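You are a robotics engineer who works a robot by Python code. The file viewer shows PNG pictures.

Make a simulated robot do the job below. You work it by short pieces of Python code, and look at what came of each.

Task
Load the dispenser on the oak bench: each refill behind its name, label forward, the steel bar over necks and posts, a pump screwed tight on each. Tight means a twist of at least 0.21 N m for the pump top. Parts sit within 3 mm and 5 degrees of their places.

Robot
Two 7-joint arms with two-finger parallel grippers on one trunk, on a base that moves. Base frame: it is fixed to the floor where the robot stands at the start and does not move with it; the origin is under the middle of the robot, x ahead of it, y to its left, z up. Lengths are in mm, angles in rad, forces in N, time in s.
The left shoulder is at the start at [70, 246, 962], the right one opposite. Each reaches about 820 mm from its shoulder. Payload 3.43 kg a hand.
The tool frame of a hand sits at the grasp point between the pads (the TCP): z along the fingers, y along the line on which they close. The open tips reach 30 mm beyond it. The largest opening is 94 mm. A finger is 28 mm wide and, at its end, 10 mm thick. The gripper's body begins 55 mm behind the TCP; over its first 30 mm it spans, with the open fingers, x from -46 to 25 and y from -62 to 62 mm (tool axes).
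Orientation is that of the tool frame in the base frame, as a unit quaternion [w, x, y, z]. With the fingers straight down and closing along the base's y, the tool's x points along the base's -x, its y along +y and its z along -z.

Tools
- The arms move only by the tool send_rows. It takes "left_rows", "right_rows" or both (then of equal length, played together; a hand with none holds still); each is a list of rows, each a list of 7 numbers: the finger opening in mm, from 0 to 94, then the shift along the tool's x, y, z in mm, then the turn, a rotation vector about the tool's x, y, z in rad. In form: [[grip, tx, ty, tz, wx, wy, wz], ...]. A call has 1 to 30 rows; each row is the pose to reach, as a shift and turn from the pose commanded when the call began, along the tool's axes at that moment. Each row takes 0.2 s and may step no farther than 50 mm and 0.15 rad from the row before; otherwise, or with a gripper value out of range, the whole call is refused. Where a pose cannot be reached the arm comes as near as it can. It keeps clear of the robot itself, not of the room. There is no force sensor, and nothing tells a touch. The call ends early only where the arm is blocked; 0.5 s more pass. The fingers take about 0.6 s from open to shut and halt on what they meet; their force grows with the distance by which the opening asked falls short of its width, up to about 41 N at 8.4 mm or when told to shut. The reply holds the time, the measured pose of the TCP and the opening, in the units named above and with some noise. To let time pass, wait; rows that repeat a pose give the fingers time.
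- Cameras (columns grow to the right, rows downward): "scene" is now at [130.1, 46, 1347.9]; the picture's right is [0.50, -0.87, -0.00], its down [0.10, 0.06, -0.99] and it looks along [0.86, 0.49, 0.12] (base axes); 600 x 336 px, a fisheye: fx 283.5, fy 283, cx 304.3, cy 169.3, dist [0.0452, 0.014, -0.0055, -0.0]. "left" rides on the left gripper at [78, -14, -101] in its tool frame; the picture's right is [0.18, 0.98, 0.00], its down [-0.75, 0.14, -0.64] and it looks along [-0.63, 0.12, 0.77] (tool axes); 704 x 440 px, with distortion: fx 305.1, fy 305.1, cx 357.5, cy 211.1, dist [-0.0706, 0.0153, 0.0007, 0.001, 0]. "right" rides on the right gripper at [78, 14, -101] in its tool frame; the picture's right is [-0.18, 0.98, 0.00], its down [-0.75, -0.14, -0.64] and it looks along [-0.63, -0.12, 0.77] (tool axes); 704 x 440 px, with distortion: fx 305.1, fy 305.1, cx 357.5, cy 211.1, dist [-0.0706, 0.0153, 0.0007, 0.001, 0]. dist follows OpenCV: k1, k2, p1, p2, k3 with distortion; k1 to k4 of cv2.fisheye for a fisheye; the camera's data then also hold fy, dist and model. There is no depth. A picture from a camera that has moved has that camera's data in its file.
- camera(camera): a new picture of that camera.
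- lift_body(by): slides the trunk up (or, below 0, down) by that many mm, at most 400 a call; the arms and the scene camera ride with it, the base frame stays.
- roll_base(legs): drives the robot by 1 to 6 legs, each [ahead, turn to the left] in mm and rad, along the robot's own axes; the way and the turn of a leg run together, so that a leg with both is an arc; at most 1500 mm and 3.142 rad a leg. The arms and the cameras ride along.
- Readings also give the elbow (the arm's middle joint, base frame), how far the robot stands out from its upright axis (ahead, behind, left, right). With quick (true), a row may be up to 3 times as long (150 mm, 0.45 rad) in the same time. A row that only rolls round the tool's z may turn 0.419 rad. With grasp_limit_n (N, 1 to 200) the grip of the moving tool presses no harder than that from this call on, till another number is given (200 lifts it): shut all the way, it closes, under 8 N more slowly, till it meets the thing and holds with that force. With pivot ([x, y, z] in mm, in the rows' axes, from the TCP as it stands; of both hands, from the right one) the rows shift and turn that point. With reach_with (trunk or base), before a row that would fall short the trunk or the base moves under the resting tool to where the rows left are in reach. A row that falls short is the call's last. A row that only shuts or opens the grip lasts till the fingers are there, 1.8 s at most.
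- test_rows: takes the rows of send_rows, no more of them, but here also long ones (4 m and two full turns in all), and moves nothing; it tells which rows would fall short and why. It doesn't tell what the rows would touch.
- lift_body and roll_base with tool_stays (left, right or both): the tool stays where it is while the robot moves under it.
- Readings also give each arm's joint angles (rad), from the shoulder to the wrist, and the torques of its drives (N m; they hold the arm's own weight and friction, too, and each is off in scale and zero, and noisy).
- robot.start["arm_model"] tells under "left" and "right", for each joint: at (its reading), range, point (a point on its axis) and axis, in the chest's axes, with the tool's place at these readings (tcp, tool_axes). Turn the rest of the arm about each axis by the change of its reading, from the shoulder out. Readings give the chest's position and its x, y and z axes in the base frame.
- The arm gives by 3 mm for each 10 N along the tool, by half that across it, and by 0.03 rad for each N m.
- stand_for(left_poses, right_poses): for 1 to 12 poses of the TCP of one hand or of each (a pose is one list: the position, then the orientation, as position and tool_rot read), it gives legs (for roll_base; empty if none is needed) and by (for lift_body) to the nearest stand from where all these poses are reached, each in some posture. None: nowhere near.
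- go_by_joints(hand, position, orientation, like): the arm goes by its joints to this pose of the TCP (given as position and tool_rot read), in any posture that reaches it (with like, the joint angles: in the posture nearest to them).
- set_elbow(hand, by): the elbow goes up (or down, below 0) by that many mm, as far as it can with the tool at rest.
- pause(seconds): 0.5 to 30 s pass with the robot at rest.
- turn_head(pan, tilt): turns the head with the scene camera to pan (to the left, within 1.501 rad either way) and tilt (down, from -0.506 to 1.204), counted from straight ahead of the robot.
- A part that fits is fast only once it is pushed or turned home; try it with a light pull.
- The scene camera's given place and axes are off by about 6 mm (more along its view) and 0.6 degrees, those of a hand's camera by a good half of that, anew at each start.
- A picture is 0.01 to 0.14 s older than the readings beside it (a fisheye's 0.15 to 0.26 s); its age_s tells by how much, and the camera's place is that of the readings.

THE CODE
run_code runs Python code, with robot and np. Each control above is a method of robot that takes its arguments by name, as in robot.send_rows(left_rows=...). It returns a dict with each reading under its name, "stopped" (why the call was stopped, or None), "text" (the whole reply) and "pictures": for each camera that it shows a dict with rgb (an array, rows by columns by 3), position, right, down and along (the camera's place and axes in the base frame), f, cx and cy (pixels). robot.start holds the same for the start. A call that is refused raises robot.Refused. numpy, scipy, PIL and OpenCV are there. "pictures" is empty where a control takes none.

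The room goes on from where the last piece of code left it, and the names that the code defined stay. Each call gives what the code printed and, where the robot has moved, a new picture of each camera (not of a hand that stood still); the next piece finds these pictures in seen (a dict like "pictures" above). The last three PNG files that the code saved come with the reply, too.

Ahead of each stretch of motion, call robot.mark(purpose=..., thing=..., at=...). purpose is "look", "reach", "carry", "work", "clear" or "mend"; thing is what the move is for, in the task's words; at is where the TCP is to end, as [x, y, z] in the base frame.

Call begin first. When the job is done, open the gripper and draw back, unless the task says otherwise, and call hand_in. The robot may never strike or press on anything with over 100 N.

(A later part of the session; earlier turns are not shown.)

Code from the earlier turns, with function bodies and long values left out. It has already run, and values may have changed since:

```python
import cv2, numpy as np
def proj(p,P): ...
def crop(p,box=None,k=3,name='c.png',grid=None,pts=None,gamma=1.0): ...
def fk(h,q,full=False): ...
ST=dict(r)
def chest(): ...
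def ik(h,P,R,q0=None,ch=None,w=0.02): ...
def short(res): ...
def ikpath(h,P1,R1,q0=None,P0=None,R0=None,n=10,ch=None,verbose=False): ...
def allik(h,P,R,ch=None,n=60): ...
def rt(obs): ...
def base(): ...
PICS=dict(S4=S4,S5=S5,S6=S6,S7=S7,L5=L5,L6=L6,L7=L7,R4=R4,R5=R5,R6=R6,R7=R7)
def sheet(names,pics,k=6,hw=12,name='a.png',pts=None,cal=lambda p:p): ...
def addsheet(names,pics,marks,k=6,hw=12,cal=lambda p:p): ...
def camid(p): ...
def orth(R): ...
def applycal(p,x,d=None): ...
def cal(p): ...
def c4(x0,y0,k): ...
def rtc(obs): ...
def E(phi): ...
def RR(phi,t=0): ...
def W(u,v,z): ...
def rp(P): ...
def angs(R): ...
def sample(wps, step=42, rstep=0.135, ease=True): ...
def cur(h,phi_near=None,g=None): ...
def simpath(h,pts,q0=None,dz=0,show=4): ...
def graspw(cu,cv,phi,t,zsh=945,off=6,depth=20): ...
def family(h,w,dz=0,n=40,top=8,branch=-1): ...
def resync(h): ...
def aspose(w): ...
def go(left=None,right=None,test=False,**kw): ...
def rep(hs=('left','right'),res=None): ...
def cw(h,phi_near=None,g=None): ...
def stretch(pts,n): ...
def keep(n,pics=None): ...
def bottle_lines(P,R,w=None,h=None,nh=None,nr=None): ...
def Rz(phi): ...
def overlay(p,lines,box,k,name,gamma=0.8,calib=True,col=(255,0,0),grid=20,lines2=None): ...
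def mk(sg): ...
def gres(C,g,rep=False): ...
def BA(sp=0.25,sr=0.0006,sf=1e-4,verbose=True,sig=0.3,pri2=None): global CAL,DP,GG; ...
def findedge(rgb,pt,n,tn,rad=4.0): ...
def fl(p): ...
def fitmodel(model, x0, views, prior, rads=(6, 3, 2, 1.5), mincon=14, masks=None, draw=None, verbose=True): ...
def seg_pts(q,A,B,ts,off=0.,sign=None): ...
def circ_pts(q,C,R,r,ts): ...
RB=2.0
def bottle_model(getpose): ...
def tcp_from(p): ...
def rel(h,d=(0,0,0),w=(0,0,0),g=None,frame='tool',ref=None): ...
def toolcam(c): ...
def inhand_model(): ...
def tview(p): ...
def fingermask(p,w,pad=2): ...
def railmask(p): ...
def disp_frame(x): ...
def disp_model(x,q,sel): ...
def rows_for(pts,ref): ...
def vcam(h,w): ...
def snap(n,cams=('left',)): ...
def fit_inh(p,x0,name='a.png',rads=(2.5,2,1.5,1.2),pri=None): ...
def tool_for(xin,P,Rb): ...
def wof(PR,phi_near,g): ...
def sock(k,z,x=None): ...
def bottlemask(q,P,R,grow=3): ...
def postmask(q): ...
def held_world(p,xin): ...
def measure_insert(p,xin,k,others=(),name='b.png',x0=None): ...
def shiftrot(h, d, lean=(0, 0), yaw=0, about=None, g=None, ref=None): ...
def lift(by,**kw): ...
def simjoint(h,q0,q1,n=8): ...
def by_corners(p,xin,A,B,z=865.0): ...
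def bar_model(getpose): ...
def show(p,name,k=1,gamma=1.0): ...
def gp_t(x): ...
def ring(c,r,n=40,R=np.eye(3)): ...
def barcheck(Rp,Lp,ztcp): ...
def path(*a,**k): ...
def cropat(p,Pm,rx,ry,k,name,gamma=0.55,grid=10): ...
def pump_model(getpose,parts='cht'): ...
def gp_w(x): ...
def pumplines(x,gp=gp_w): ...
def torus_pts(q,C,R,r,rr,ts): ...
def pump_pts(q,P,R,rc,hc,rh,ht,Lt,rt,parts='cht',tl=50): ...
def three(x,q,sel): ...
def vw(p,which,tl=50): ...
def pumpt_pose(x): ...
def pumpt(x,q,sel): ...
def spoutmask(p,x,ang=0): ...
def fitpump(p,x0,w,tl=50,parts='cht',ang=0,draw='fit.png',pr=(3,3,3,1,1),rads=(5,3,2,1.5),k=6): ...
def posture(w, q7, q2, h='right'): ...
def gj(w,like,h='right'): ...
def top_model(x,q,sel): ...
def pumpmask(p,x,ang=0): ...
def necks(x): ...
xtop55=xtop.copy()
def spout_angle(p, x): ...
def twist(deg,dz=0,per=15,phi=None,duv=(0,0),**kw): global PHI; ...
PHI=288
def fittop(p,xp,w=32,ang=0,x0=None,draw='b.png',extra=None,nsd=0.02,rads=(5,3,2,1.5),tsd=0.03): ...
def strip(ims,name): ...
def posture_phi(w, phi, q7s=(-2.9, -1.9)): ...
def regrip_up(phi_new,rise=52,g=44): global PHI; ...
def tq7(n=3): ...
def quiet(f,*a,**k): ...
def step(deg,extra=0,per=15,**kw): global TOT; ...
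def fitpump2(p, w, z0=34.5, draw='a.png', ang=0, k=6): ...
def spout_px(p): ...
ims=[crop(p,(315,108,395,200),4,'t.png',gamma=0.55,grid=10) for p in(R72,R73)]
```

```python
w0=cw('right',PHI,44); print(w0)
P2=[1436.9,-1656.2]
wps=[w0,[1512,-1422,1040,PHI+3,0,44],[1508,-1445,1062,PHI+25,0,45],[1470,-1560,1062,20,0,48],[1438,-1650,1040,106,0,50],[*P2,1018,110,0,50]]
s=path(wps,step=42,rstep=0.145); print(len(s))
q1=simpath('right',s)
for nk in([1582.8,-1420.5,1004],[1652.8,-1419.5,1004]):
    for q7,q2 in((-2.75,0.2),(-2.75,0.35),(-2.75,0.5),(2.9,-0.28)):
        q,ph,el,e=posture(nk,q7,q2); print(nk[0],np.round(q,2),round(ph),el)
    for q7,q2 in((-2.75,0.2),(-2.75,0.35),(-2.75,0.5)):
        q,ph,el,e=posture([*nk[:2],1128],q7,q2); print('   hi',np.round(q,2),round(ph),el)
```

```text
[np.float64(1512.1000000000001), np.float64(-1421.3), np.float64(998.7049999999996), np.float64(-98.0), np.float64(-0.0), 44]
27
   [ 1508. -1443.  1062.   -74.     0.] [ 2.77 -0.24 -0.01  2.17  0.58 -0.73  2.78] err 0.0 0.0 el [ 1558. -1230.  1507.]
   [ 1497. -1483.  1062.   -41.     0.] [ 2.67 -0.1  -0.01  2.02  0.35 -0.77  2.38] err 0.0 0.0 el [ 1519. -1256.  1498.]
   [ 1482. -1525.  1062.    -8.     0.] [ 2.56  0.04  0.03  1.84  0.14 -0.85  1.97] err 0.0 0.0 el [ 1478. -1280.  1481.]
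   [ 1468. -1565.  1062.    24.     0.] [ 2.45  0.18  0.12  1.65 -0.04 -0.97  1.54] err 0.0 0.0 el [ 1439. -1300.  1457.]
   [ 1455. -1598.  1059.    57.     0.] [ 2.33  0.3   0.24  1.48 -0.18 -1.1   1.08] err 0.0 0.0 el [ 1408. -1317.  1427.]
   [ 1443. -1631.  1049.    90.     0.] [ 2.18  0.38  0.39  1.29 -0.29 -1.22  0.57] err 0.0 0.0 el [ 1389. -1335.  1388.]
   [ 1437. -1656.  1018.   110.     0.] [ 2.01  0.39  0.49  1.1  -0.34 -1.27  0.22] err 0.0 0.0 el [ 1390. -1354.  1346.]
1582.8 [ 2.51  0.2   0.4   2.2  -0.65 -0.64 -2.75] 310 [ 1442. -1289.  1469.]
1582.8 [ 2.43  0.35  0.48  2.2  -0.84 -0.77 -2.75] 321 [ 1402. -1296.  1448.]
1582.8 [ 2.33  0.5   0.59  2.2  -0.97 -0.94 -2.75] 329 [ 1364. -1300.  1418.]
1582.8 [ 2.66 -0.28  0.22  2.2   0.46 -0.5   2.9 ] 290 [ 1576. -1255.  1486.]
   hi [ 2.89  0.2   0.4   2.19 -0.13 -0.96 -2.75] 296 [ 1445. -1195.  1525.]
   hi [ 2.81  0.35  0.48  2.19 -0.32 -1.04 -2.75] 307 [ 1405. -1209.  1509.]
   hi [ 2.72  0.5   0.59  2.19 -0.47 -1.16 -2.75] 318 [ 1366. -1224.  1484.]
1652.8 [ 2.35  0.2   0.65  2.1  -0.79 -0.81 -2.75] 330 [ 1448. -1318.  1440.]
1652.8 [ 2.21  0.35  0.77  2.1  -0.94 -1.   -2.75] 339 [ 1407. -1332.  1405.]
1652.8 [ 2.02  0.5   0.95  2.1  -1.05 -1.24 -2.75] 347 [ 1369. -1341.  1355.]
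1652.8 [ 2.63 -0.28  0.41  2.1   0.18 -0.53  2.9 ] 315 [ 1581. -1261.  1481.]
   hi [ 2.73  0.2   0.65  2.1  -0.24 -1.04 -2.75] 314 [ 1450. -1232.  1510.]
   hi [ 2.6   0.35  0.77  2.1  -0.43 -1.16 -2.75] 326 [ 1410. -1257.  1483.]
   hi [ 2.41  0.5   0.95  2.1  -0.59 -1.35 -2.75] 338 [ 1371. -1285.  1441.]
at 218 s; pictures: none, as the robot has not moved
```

```python
robot.mark(purpose='clear',thing='pump',at=list(W(1512,-1422,1040)))
o=list(map(float,w0)); o[3]+=1
rows=[o,o]+path([o,[1512,-1421.5,1042,PHI+5,0,44]],step=22)
go(right=rows)
snap(76,['right'])
robot.mark(purpose='reach',thing='pump',at=list(W(*P2,974)))
w1=cw('right',PHI,44)
s=path([w1,[1508,-1445,1062,PHI+25,0,45],[1470,-1560,1062,20,0,48],[1438,-1650,1040,106,0,50],[*P2,1018,110,0,50]],step=42,rstep=0.145)
go(right=s); PHI=110
snap(77,['right','scene'])
xp=fitpump2(R77,50,z0=78,ang=20)
show(R76,'r76.png',2,0.7)
```

```text
right [ 1511.3 -1419.4  1041.6] ang [266.8  -0.2  -0.1] g 44.3 q [2.766, -0.295, -0.003, 2.258, 0.705, -0.649, 2.969] el [ 1576. -1230.  1502.] | err [-0.7  2.1 -0.4] [0.002 0.004 0.003]
    tq [11.81, 2.06, -2.15, -3.54, -0.13, -0.03, 0.1] t 219.8 chest z 1255.0
right [ 1437.3 -1656.4  1017.9] ang [109.9  -0.4   0.3] g 49.3 q [1.995, 0.389, 0.504, 1.093, -0.351, -1.286, 0.229] el [ 1391. -1356.  1344.] | err [ 0.4 -0.2 -0.1] [-0.004  0.007  0.002]
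    tq [20.0, -0.87, 5.28, -5.19, -0.15, 0.09, 0.0] t 225.6 chest z 1255.9
fit [ 0.711 -2.338 76.736 -0.028 -0.024] sd [0.176 0.078 0.34  0.103 0.107] n 60 med 0.12899248113332226
at 226 s; pictures: scene, right, a.png, r76.png
```

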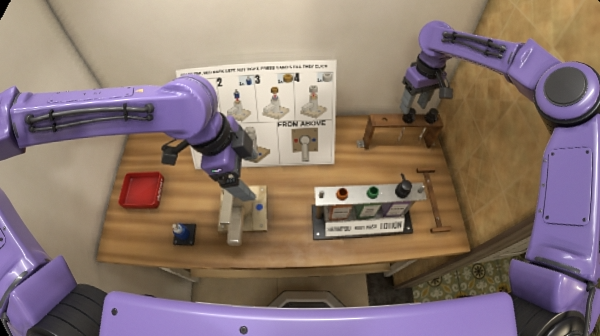

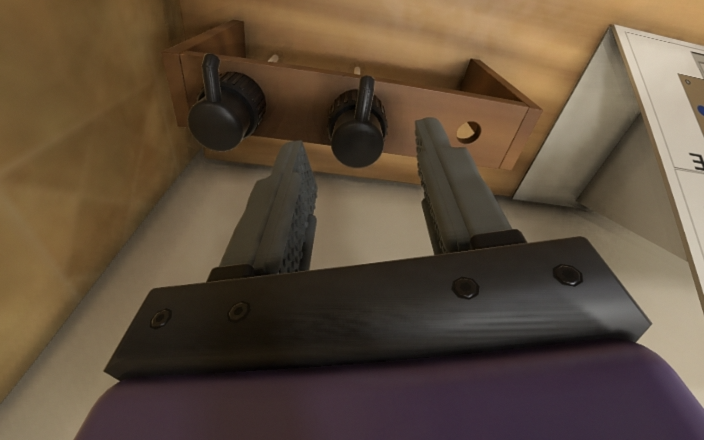

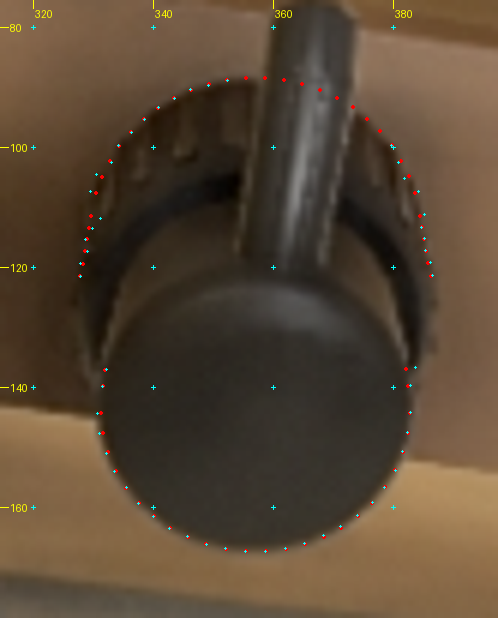

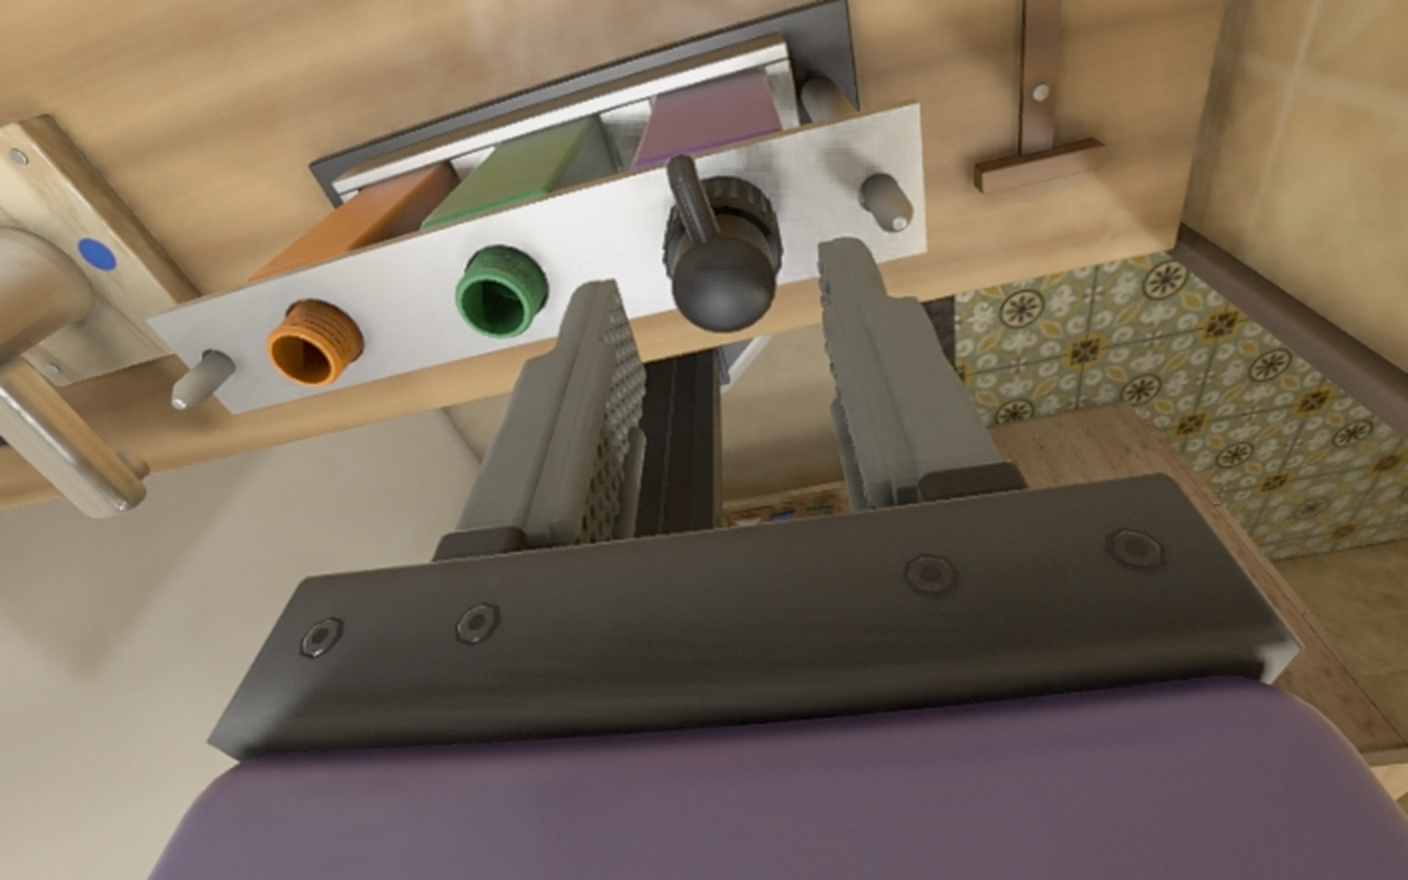

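```python
Pt,Rt=tcp_from(R77); c=rp(Pt+Rt@xp[:3]); print(c, rp(Pt))
w0=cw('right',PHI,50); w=[c[0],c[1],974.2,110,0,44]
go(right=path([w0,w],step=18))
snap(78,['right'])
xp=fitpump2(R78,44,ang=20)
```

```text
[ 1436.341 -1655.092   939.521] [ 1438.661 -1655.505  1016.26 ]
right [ 1435.3 -1654.4   974.1] ang [110.   -0.3   0.2] g 43.7 q [1.908, 0.375, 0.494, 1.058, -0.375, -1.201, 0.188] el [ 1392. -1362.  1324.] | err [-1.   0.7 -0.1] [-0.003  0.005  0.   ]
    tq [20.81, -0.22, 4.76, -5.22, -0.12, 0.03, 0.04] t 227.0 chest z 1255.9
fit [-0.196 -0.782 33.708  0.034 -0.015] sd [0.15  0.083 0.203 0.109 0.103] n 58 med 0.14052893204733757
at 227 s; pictures: scene, right, a.png
```

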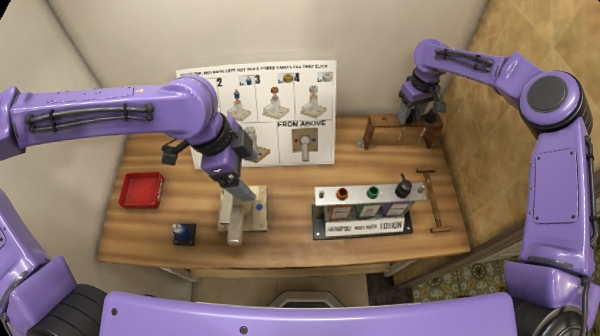

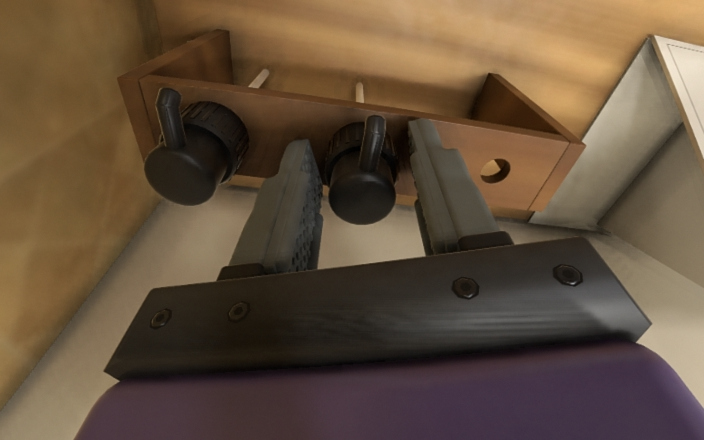

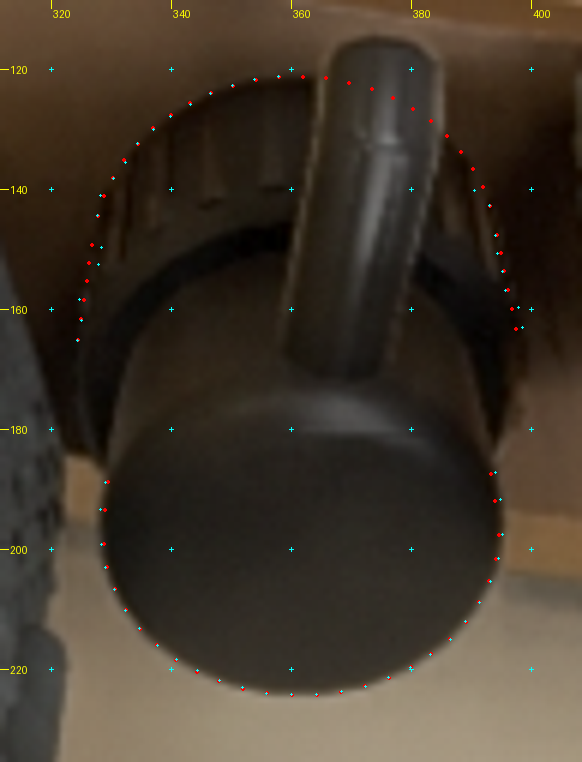

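```python
w=cw('right',PHI,0)
go(right=[w],grasp_limit_n=24)
assert 29<ST['right_grip_width']<34
robot.mark(purpose='carry',thing='pump',at=list(W(1582.8,-1420.4,1005)))
w2=list(w); w2[2]=1130
go(right=path([w,w2],step=26))
snap(79,['right'])
xp=fitpump(R79,[-0.2,0,33.7,0,0],32,tl=55,pr=(3,3,3,1,1),k=5,rads=(3,2,1.5),ang=20,draw='a.png')
tgt=[1582.8,-1420.6,1128]
d,qb,ph,el=posture_phi(tgt,310); print(qb,ph,el)
def tubepath(qa,qb,n=10,obs=((1512,-1421),(1515,-1456))):
    c,C=chest()
    for s_ in np.linspace(0,1,n+1):
        P,R,pts=fk('right',np.array(qa)*(1-s_)+qb*s_,True); e=rp(c+C@(P+R@[0,0,137]))
        print(np.round(e),'dist',[round(np.hypot(e[0]-o[0],e[1]-o[1])) for o in obs],'el',np.round(rp(c+C@pts[3])))
tubepath(ST['right_joint angles'],qb)
```

```text
right [ 1435.2 -1654.5   974. ] ang [109.9  -0.1   0.1] g 31.5 q [1.906, 0.375, 0.494, 1.058, -0.375, -1.201, 0.188] el [ 1392. -1362.  1324.] | err [-1.2  0.6 -0.2] [-0.001  0.002  0.002]
    tq [20.23, -0.96, 4.75, -4.62, -0.12, -0.02, 0.0] t 228.1 chest z 1255.9
right [ 1435.3 -1654.4  1130.3] ang [110.  -0.   0.] g 31.6 q [2.199, 0.396, 0.503, 1.098, -0.216, -1.522, 0.293] el [ 1389. -1327.  1390.] | err [-1.   0.7  0.3] [0. 0. 0.]
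    tq [20.46, -1.98, 4.73, -6.12, -0.02, -0.1, 0.03] t 230.1 chest z 1255.1
fit [-0.056  0.113 33.334 -0.011 -0.192] sd [0.159 0.064 0.239 0.071 0.127] n 57 med 0.13520700459564802
[ 2.761  0.43   0.543  2.191 -0.403 -1.105 -2.7  ] 310.32576063869453 [ 1383. -1218.  1496.]
[ 1434. -1654.   994.] dist [246, 214] el [ 1387. -1330.  1394.]
[ 1457. -1640.   997.] dist [226, 193] el [ 1387. -1322.  1407.]
[ 1479. -1624.  1000.] dist [206, 172] el [ 1386. -1313.  1420.]
[ 1499. -1605.  1002.] dist [185, 150] el [ 1386. -1303.  1431.]
[ 1518. -1584.  1004.] dist [163, 128] el [ 1385. -1292.  1443.]
[ 1535. -1561.  1004.] dist [142, 107] el [ 1385. -1281.  1453.]
[ 1549. -1536.  1004.] dist [121, 87] el [ 1384. -1270.  1463.]
[ 1562. -1509.  1002.] dist [101, 71] el [ 1384. -1257.  1473.]
[ 1571. -1481.  1000.] dist [85, 62] el [ 1384. -1245.  1481.]
[ 1579. -1451.   996.] dist [73, 64] el [ 1383. -1232.  1489.]
[ 1583. -1421.   991.] dist [71, 77] el [ 1383. -1218.  1496.]
at 230 s; pictures: scene, right, a.png
```

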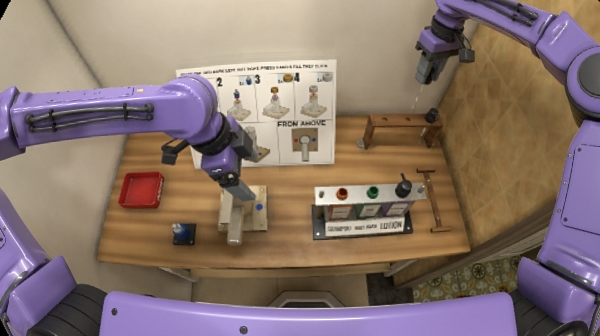

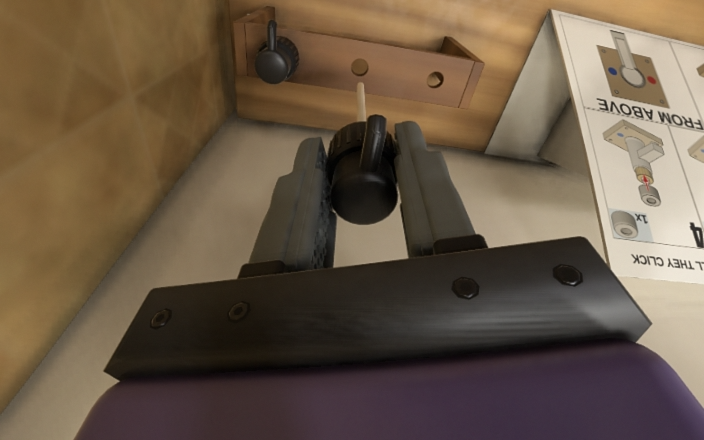

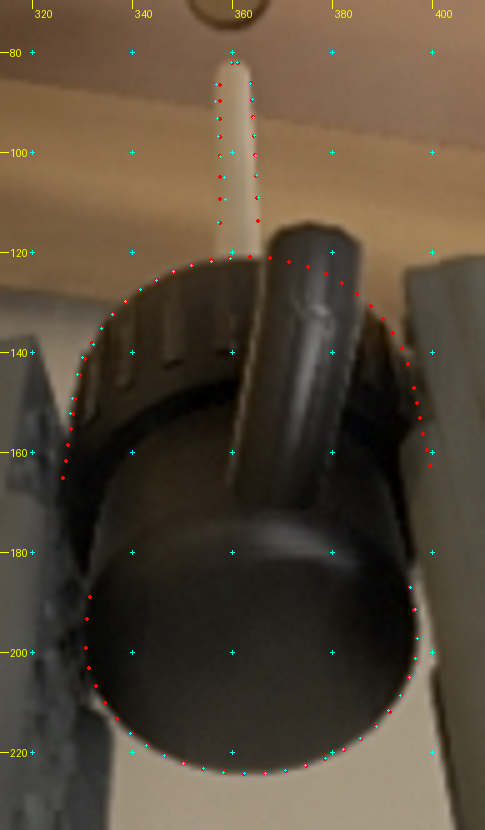

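```python
def posture_phi(w,phi,q7=-2.8):
    best=None
    for q2 in np.arange(-0.3,0.6,0.01):
        q,ph,el,e=posture(w,q7,q2)
        d=abs((ph-phi+180)%360-180)
        if best is None or d<best[0]: best=(d,q,ph,el)
    return best
d,qb,ph,el=posture_phi(tgt,310); print(qb,ph,el)
gj([*tgt,310,0],qb); PHI=310
snap(80,['right','left'])
xp=fitpump(R80,xp,32,tl=55,pr=(3,3,3,1,1),k=5,rads=(3,2,1.5),ang=20,draw='a.png')
def donemask(p,cs,spout=276):
    q=cal(p); m=np.zeros(p['rgb'].shape[:2],np.uint8)
    for c in cs:
        P=W(c[0],c[1],963); V=np.r_[ring(P,19),ring(P+[0,0,42],16)]
        if ((V-q['position'])@q['along']).min()<20: continue
        cv2.fillConvexPoly(m,cv2.convexHull(proj(q,V).astype(np.int32)),1)
        e=E(c[2] if len(c)>2 else spout); V=np.r_[ring(P+[0,0,33]+e*12,7),ring(P+[0,0,30]+e*33,7)]
        cv2.fillConvexPoly(m,cv2.convexHull(proj(q,V).astype(np.int32)),1)
    return m
DONE=[(1512.3,-1421,276)]
xt80=fitmodel(top_model,xtop55,[cal(R80)],[3,3,3,.5,.3,.3]+[.01,.01,.01]+[1.5,1.5,.3]*2,rads=(3,2,1.5),masks=[pumpmask(R80,xp,20)|fingermask(R80,32)|donemask(R80,DONE)],draw=[('b.png',4)])
Pt,Rt=tcp_from(R80)
for n in necks(xt80): print(np.round(rp(n),1),np.round(Rt.T@(n-Pt),1))
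P,R=pumpt_pose(xp); print('tube end tool',P-R[:,2]*102.6,'room',rp(Pt+Rt@(P-R[:,2]*102.6)))
```

```text
[ 2.81   0.35   0.49   2.191 -0.317 -1.046 -2.8  ] 310.32386624080993 [ 1404. -1210.  1508.]
right [ 1582.3 -1421.8  1128.4] ang [309.8   0.   -0.2] g 31.6 q [2.676, 0.55, 0.63, 2.189, -0.508, -1.211, -2.56] el [ 1353. -1231.  1473.] | err [-0.5 -1.2  0.4] [ 0.004 -0.     0.003]
    tq [12.03, -0.18, 5.5, -4.22, -0.13, -0.03, -0.01] t 233.6 chest z 1255.6
fit [-0.033  0.075 33.402  0.191 -0.066] sd [0.153 0.06  0.236 0.079 0.129] n 57 med 0.12211599477161546
fit [ 1583.175 -1420.368   962.661     0.583     0.063     0.076    -1.232     1.289    16.272    -0.376    -0.1      16.207     0.233     1.028    13.989] sd [0.306 0.081 0.281 0.08  0.286 0.25  0.01  0.01  0.01  0.426 0.202 0.301 0.344 0.174 0.382] n 132 med 0.1114478202032782
[ 1512.1 -1419.8   979. ] [-47.   53.9 148.4]
[ 1582.8 -1420.5   978.9] [ -1.1   0.1 148.8]
[ 1653.3 -1418.6   976.6] [ 42.7 -55.1 151.3]
tube end tool [ -0.151  -0.267 136.001] room [ 1583.663 -1420.996   991.666]
at 234 s; pictures: scene, right, a.png, b.png
```

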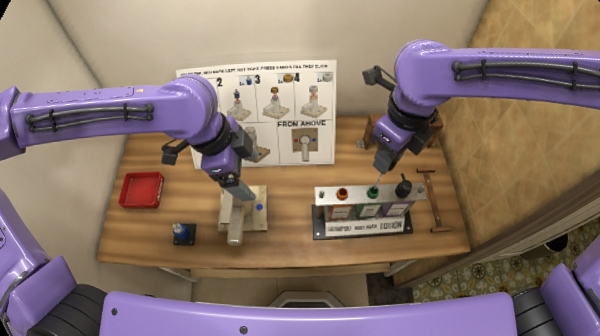

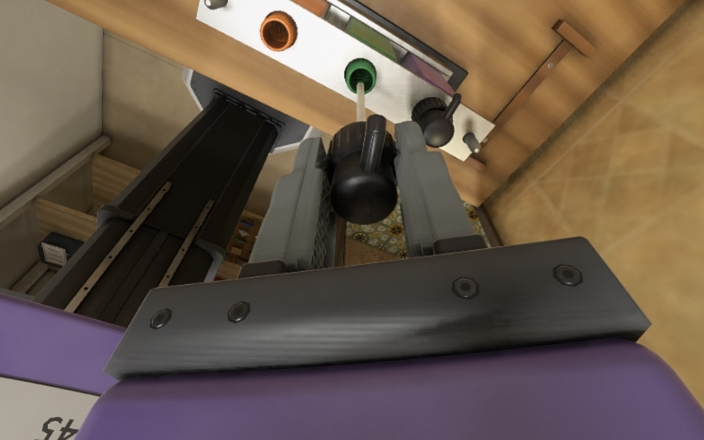

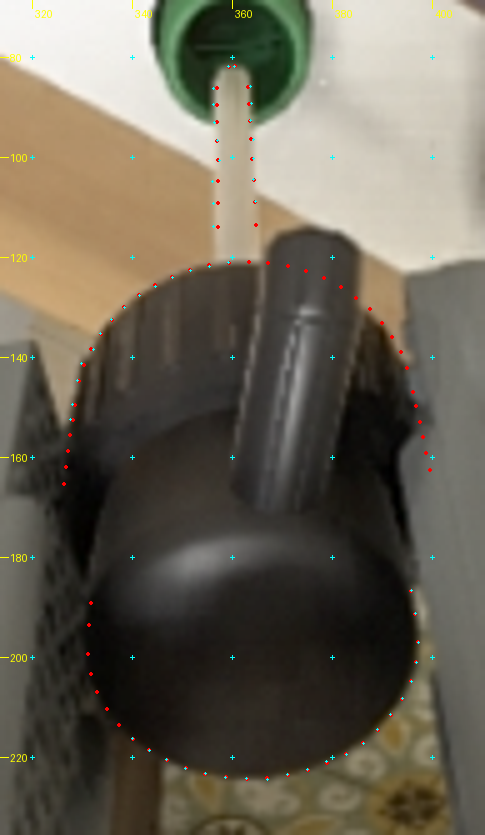

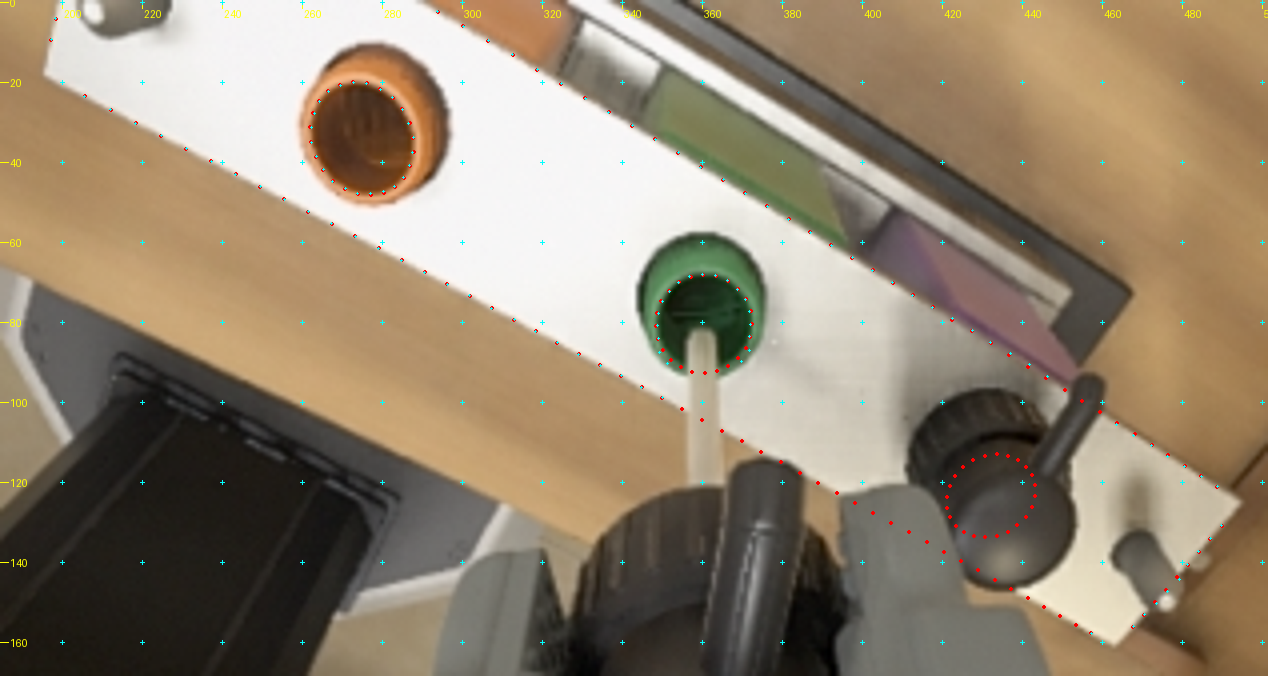

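```python
w0=cw('right',PHI,0); w=[1582.6,-1420.4,1018,310,0,0]
go(right=path([w0,w],step=22))
snap(81,['right','left'])
x,N=fittop(R81,xp,ang=20,x0=xt80,extra=donemask(R81,DONE))
crop(L81,(290,200,360,275),10,'c.png',gamma=0.6,grid=10);
```

```text
right [ 1583.  -1418.9  1017.9] ang [309.7   0.   -0.2] g 31.6 q [2.405, 0.469, 0.562, 2.203, -0.885, -0.918, -2.47] el [ 1372. -1290.  1434.] | err [ 0.4  1.5 -0.1] [ 0.004 -0.     0.005]
    tq [13.06, -0.73, 5.36, -2.29, -0.16, 0.09, 0.07] t 235.4 chest z 1254.9
bar [ 1584.74 -1420.56   961.93     0.56     0.06     0.21] necks in tool [-45.97  53.91  37.68] [-0.09  0.03 38.18] [ 43.51 -55.38  40.83]
at 235 s; pictures: scene, right, b.png, c.png
```

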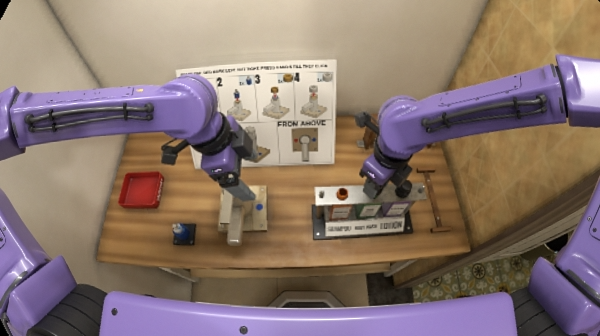

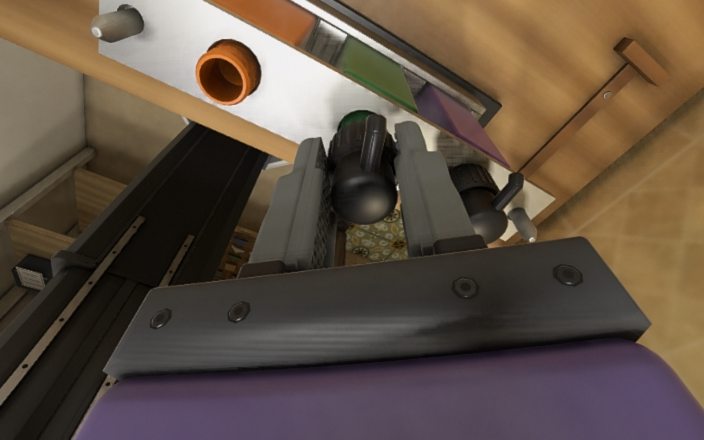

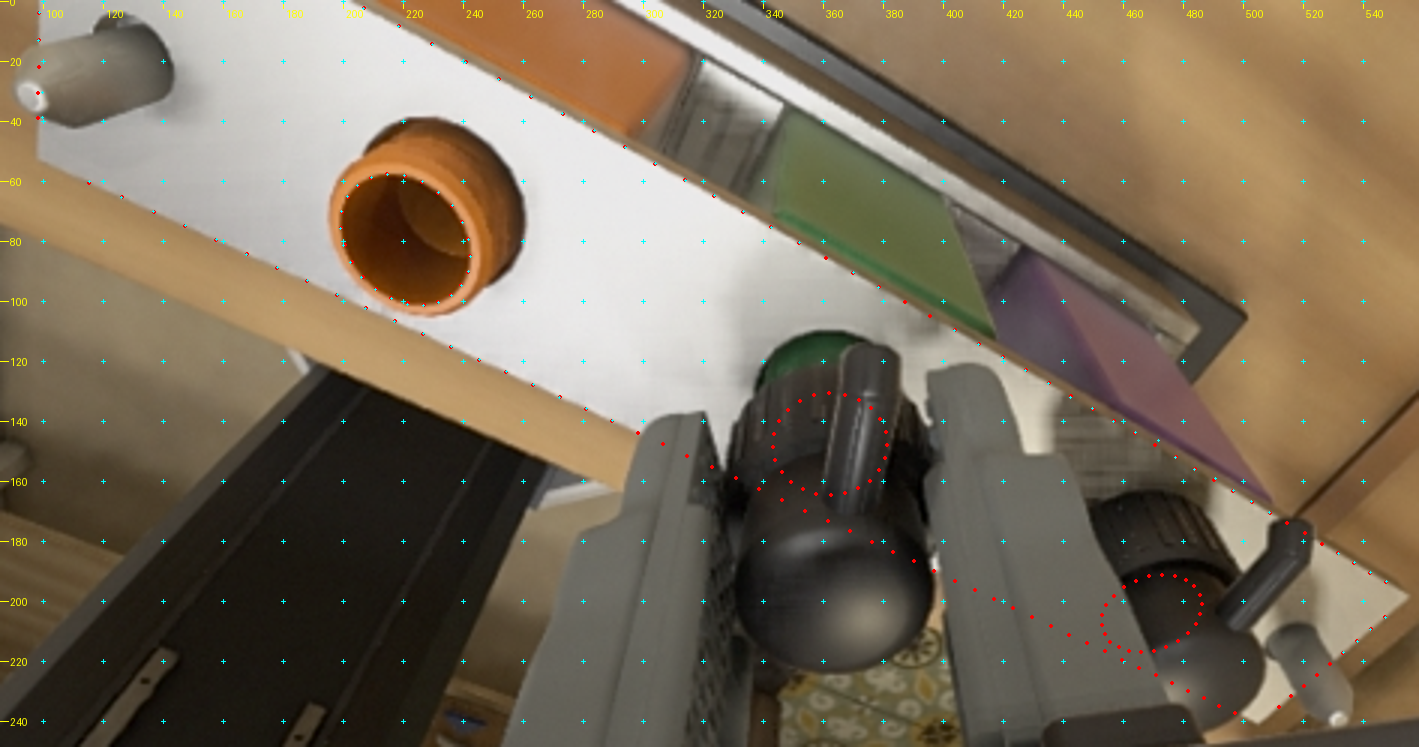

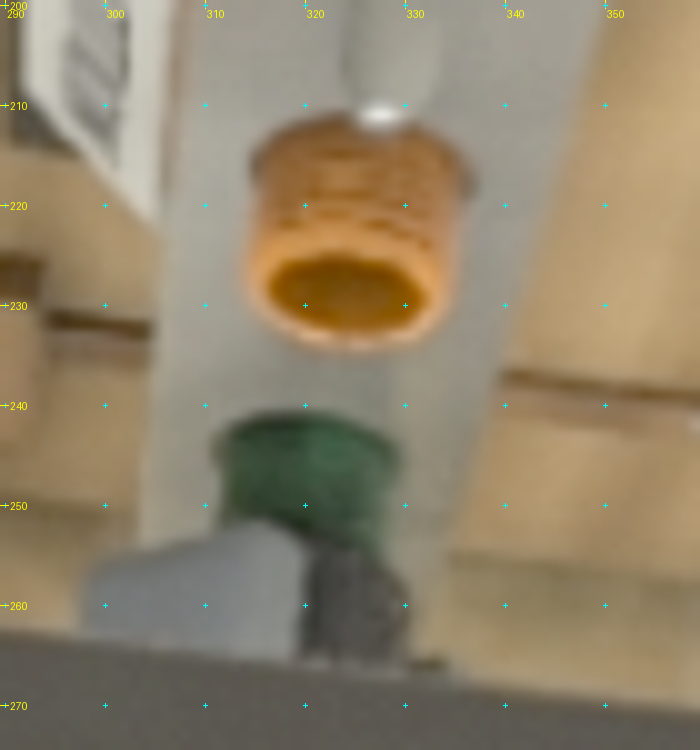

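```python
w0=cw('right',PHI,0); w=[1582.6,-1420.4,1005.4,310,0,0]
go(right=path([w0,w],step=4))
snap(82,['right','left'])
x,N=fittop(R82,xp,ang=20,x0=xt80,extra=donemask(R82,DONE))
xq=fitpump2(R82,32,z0=33.4,ang=20)
print('overlap',xq[2]-N[1][2])
```

```text
right [ 1583.  -1418.3  1013.7] ang [309.7  -0.4   0.3] g 31.6 q [2.395, 0.457, 0.555, 2.201, -0.908, -0.897, -2.459] el [ 1374. -1292.  1433.] | err [0.4 2.1 8.3] [-0.006  0.006  0.005]
    tq [7.32, -1.73, 1.74, -0.48, -0.27, 0.63, 0.04] t 236.6 chest z 1254.7
bar [ 1584.4  -1420.64   961.3      0.47     0.06     0.09] necks in tool [-45.41  54.9   33.99] [ 0.42  0.97 34.26] [ 43.83 -54.6   36.66]
fit [ 0.375  0.053 32.882 -0.042 -0.001] sd [0.221 0.088 0.274 0.121 0.1  ] n 40 med 0.16781630419530516
overlap -1.3790144793954298
at 237 s; pictures: scene, right, b.png, a.png
```

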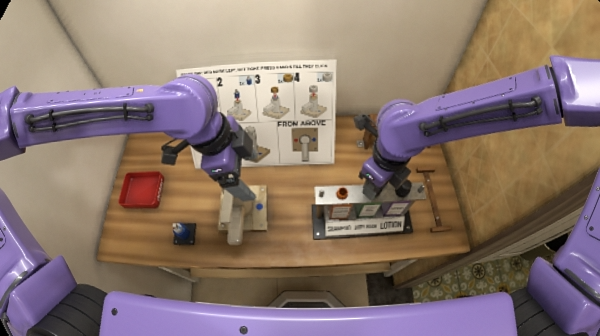

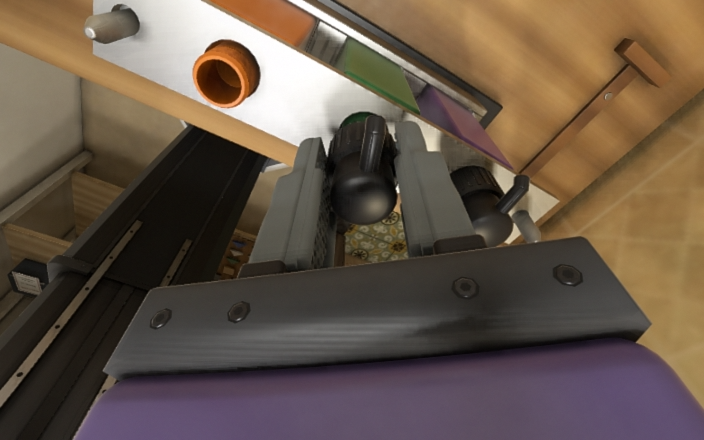

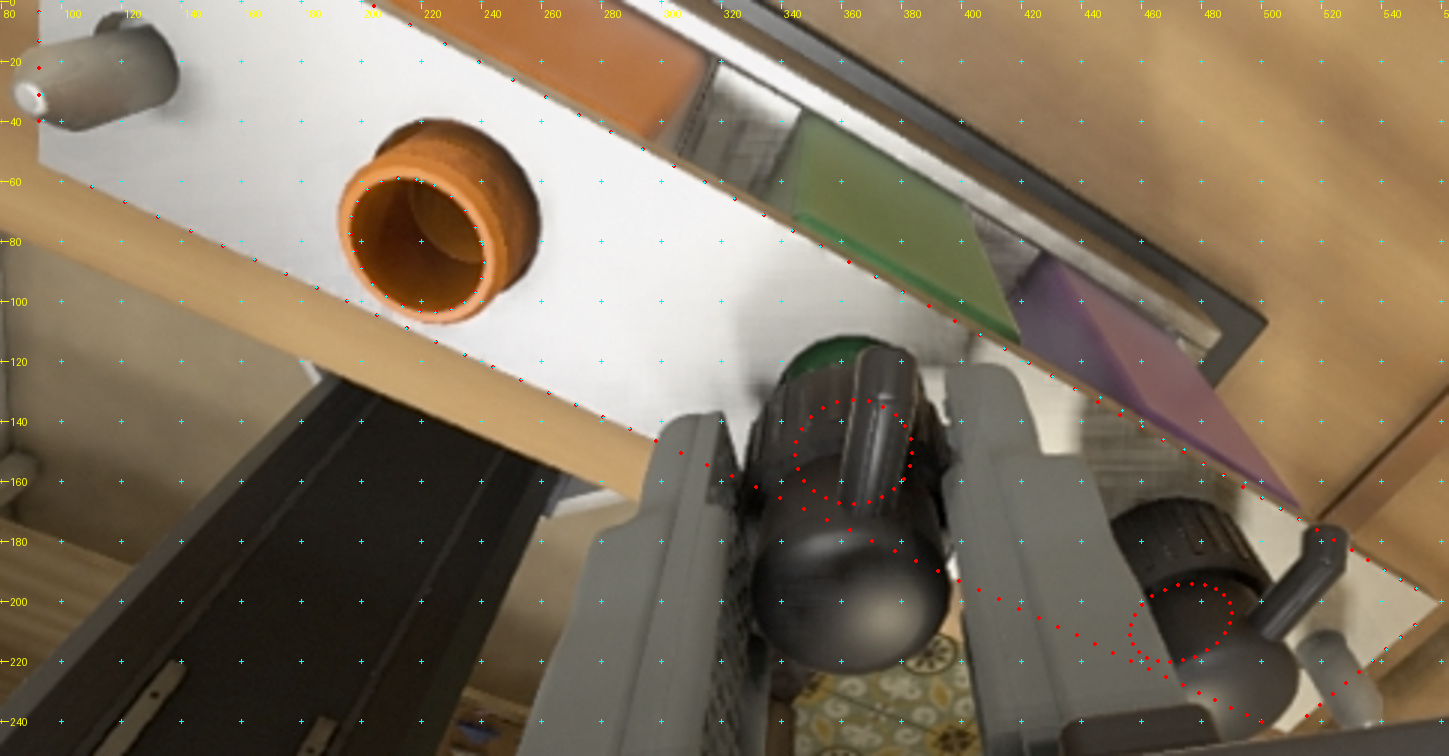

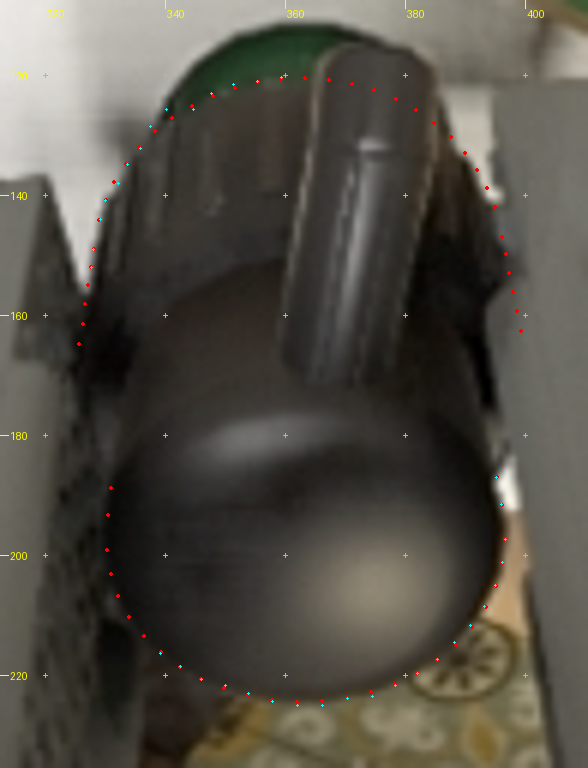

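```python
robot.mark(purpose='mend',thing='pump',at=list(W(1582.4,-1421.0,1005)))
w0=cw('right',PHI,0); w=[1582.4,-1421.0,1015.3,310,0,0]
go(right=path([w0,w],step=5))
snap(83,['right','left'])
x,N=fittop(R83,xp,ang=20,x0=xt80,extra=donemask(R83,DONE))
xq=fitpump2(R83,32,z0=33.4,ang=20)
T=tview(R83)
overlay(T,[ring(N[1]+[0,0,16.2],12.2),ring(N[1]+[0,0,8],12.2),ring(xq[:3],16.25)],(325,100,400,150),14,'b.png',gamma=0.55,calib=False,grid=10,lines2=[ring(N[1]+[0,0,16.2]+np.r_[Rz(0)[:2,:2]@[0,0],0],13.25)])
crop(L83,(295,230,345,270),16,'c.png',gamma=0.6,grid=10);
```

```text
right [ 1582.3 -1421.1  1016.2] ang [309.9   0.   -0.2] g 31.6 q [2.4, 0.466, 0.562, 2.196, -0.885, -0.915, -2.473] el [ 1372. -1292.  1432.] | err [-0.1 -0.1  0.9] [ 0.004 -0.     0.001]
    tq [13.46, 0.07, 5.52, -2.43, 0.03, -0.12, -0.02] t 237.8 chest z 1253.3
bar [ 1583.15 -1419.91   962.45     0.59     0.05     0.2 ] necks in tool [-47.16  53.45  36.53] [-1.34 -0.48 37.01] [ 42.36 -55.8   39.63]
fit [ 0.45   0.104 32.823 -0.041  0.006] sd [0.297 0.104 0.351 0.125 0.1  ] n 40 med 0.25778023509849746
at 238 s; pictures: scene, a.png, b.png, c.png
```

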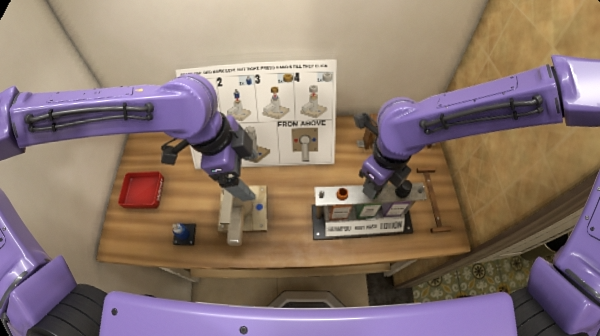

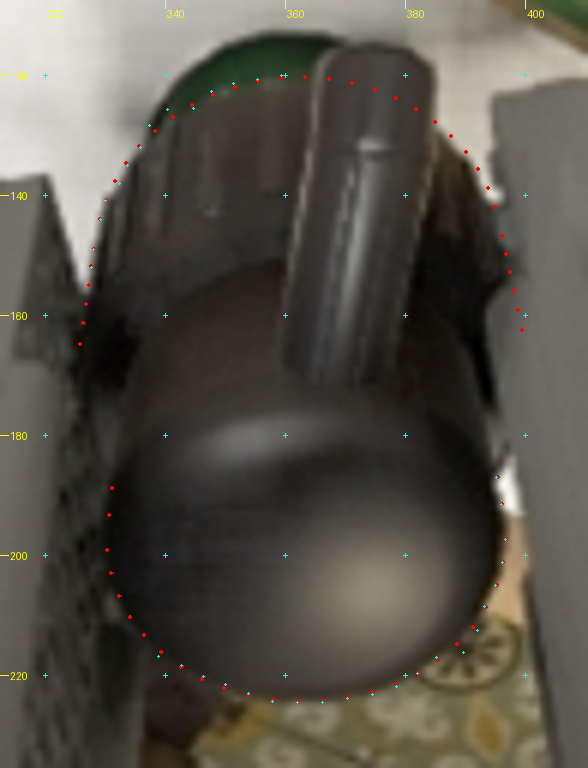

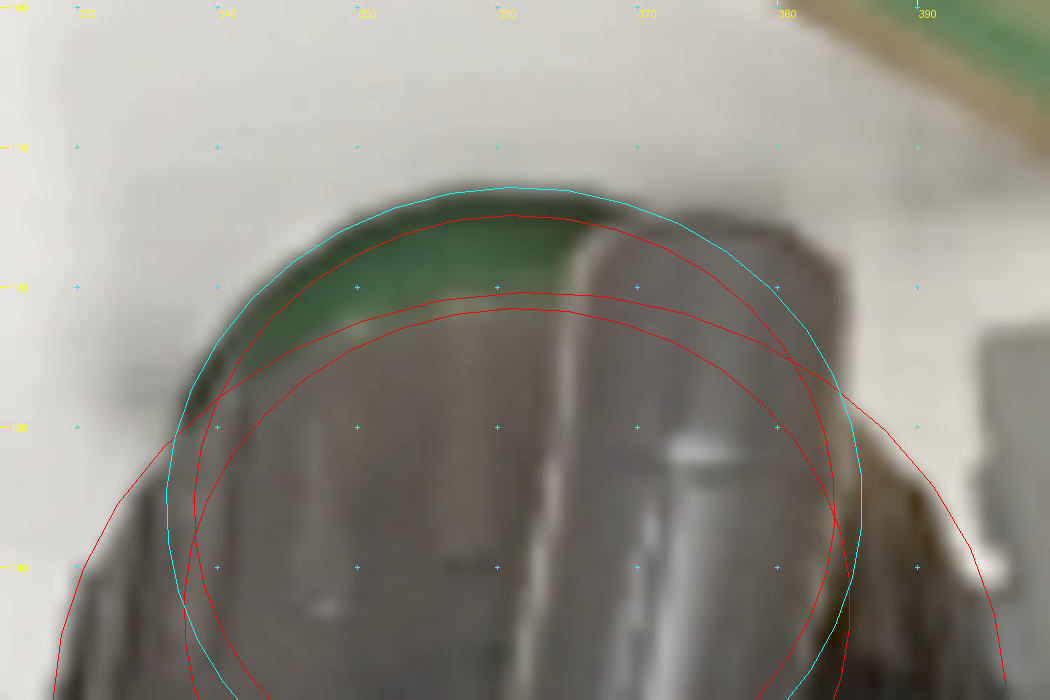

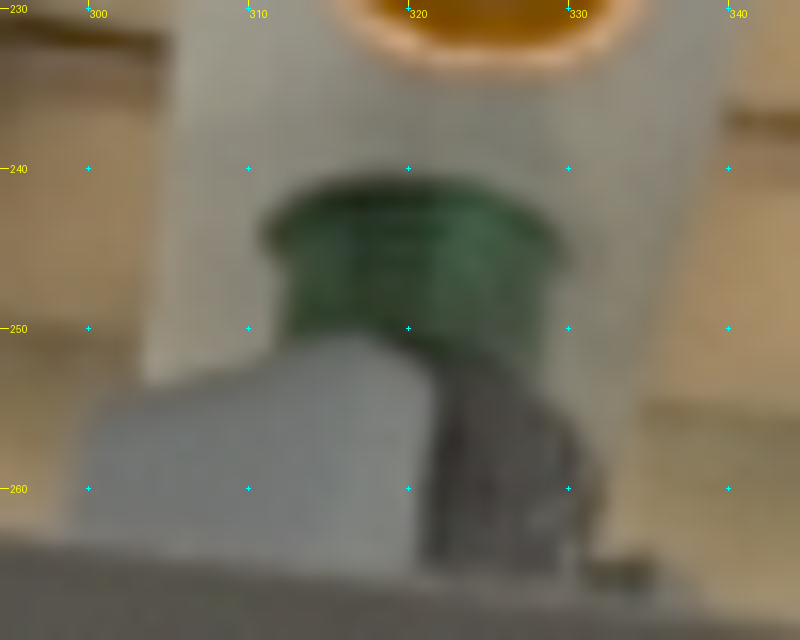

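```python
w=[1582.1,-1419.9,1014.8,310,0,0]
go(right=[w])
snap(84,['right'])
x,N=fittop(R84,xp,ang=20,x0=xt80,extra=donemask(R84,DONE))
print('offset',N[1]-np.array([0.1,0.08,33.2]))
```

```text
right [ 1581.1 -1421.2  1015.8] ang [309.9   0.   -0.2] g 31.6 q [2.403, 0.469, 0.559, 2.201, -0.888, -0.913, -2.473] el [ 1370. -1290.  1431.] | err [-1.  -1.3  1. ] [ 0.004 -0.     0.001]
    tq [12.75, -0.59, 5.15, -2.63, -0.16, 0.07, 0.11] t 238.6 chest z 1253.4
bar [ 1583.93 -1419.86   961.54     0.64     0.05     0.24] necks in tool [-45.86  53.11  36.26] [-0.08 -0.86 36.78] [ 43.57 -56.22  39.46]
offset [-0.182 -0.939  3.585]
at 239 s; pictures: scene, b.png
```

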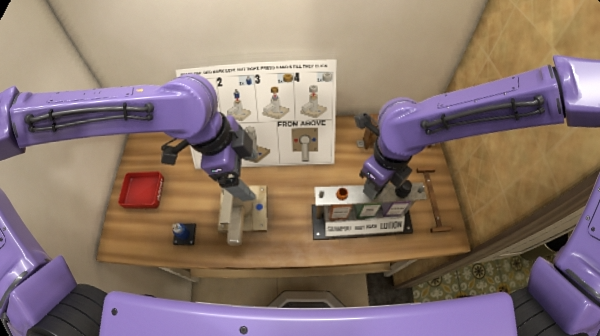

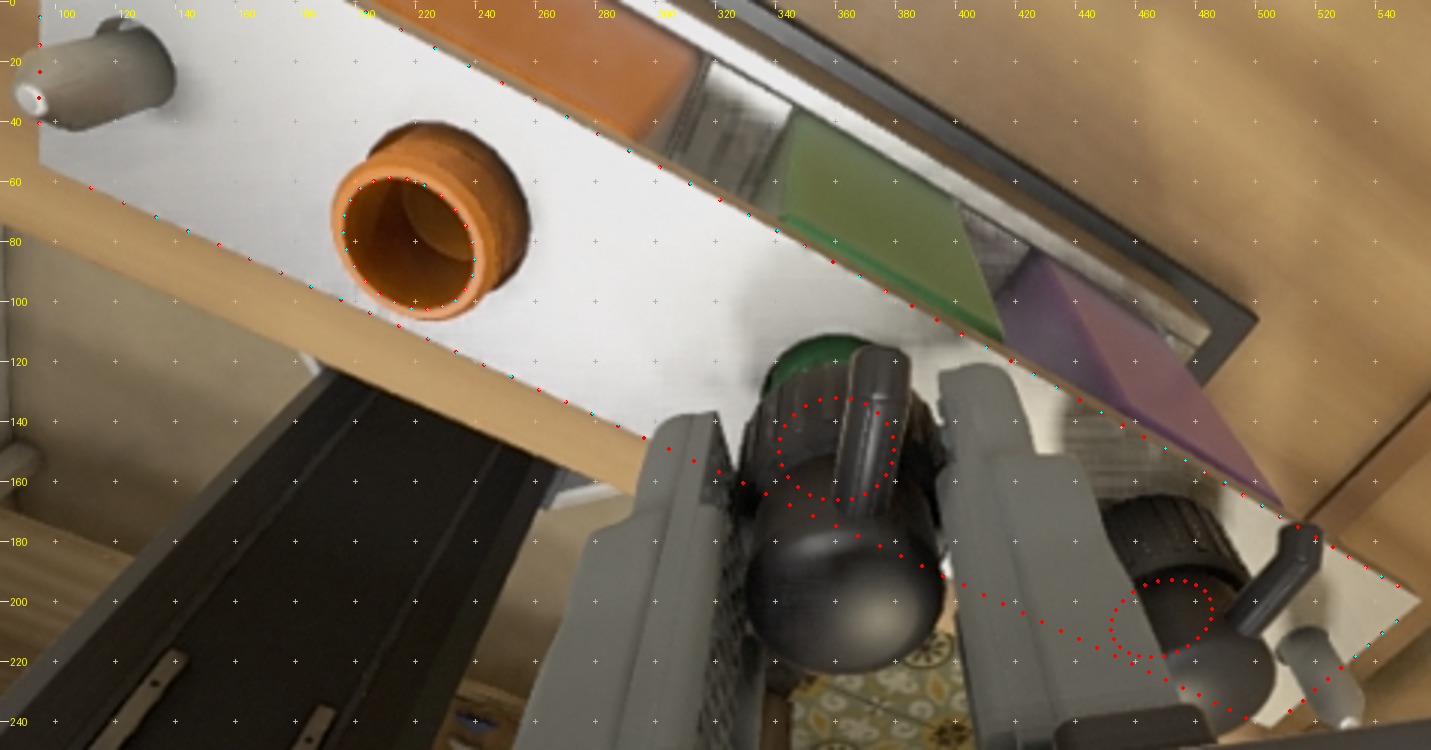

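```python
w=[1582.5,-1419.6,1014.3,310,0,0]
go(right=[w])
snap(85,['right'])
x,N=fittop(R85,xp,ang=20,x0=xt80,extra=donemask(R85,DONE),draw=None)
off=N[1]-np.array([0.1,0.08,33.2]); print('offset',off)
```

```text
right [ 1582.5 -1419.   1013.5] ang [309.9   0.   -0.2] g 31.6 q [2.4, 0.464, 0.559, 2.203, -0.892, -0.908, -2.468] el [ 1373. -1294.  1434.] | err [ 0.   0.6 -0.8] [ 0.004 -0.     0.001]
    tq [12.68, -0.38, 5.12, -2.2, -0.26, 0.08, 0.12] t 239.1 chest z 1253.4
bar [ 1583.06 -1420.61   961.64     0.55     0.05     0.1 ] necks in tool [-45.93  54.38  34.8 ] [-0.11  0.45 35.23] [ 43.6  -54.88  37.8 ]
offset [-0.207  0.37   2.026]
at 239 s; pictures: scene
```

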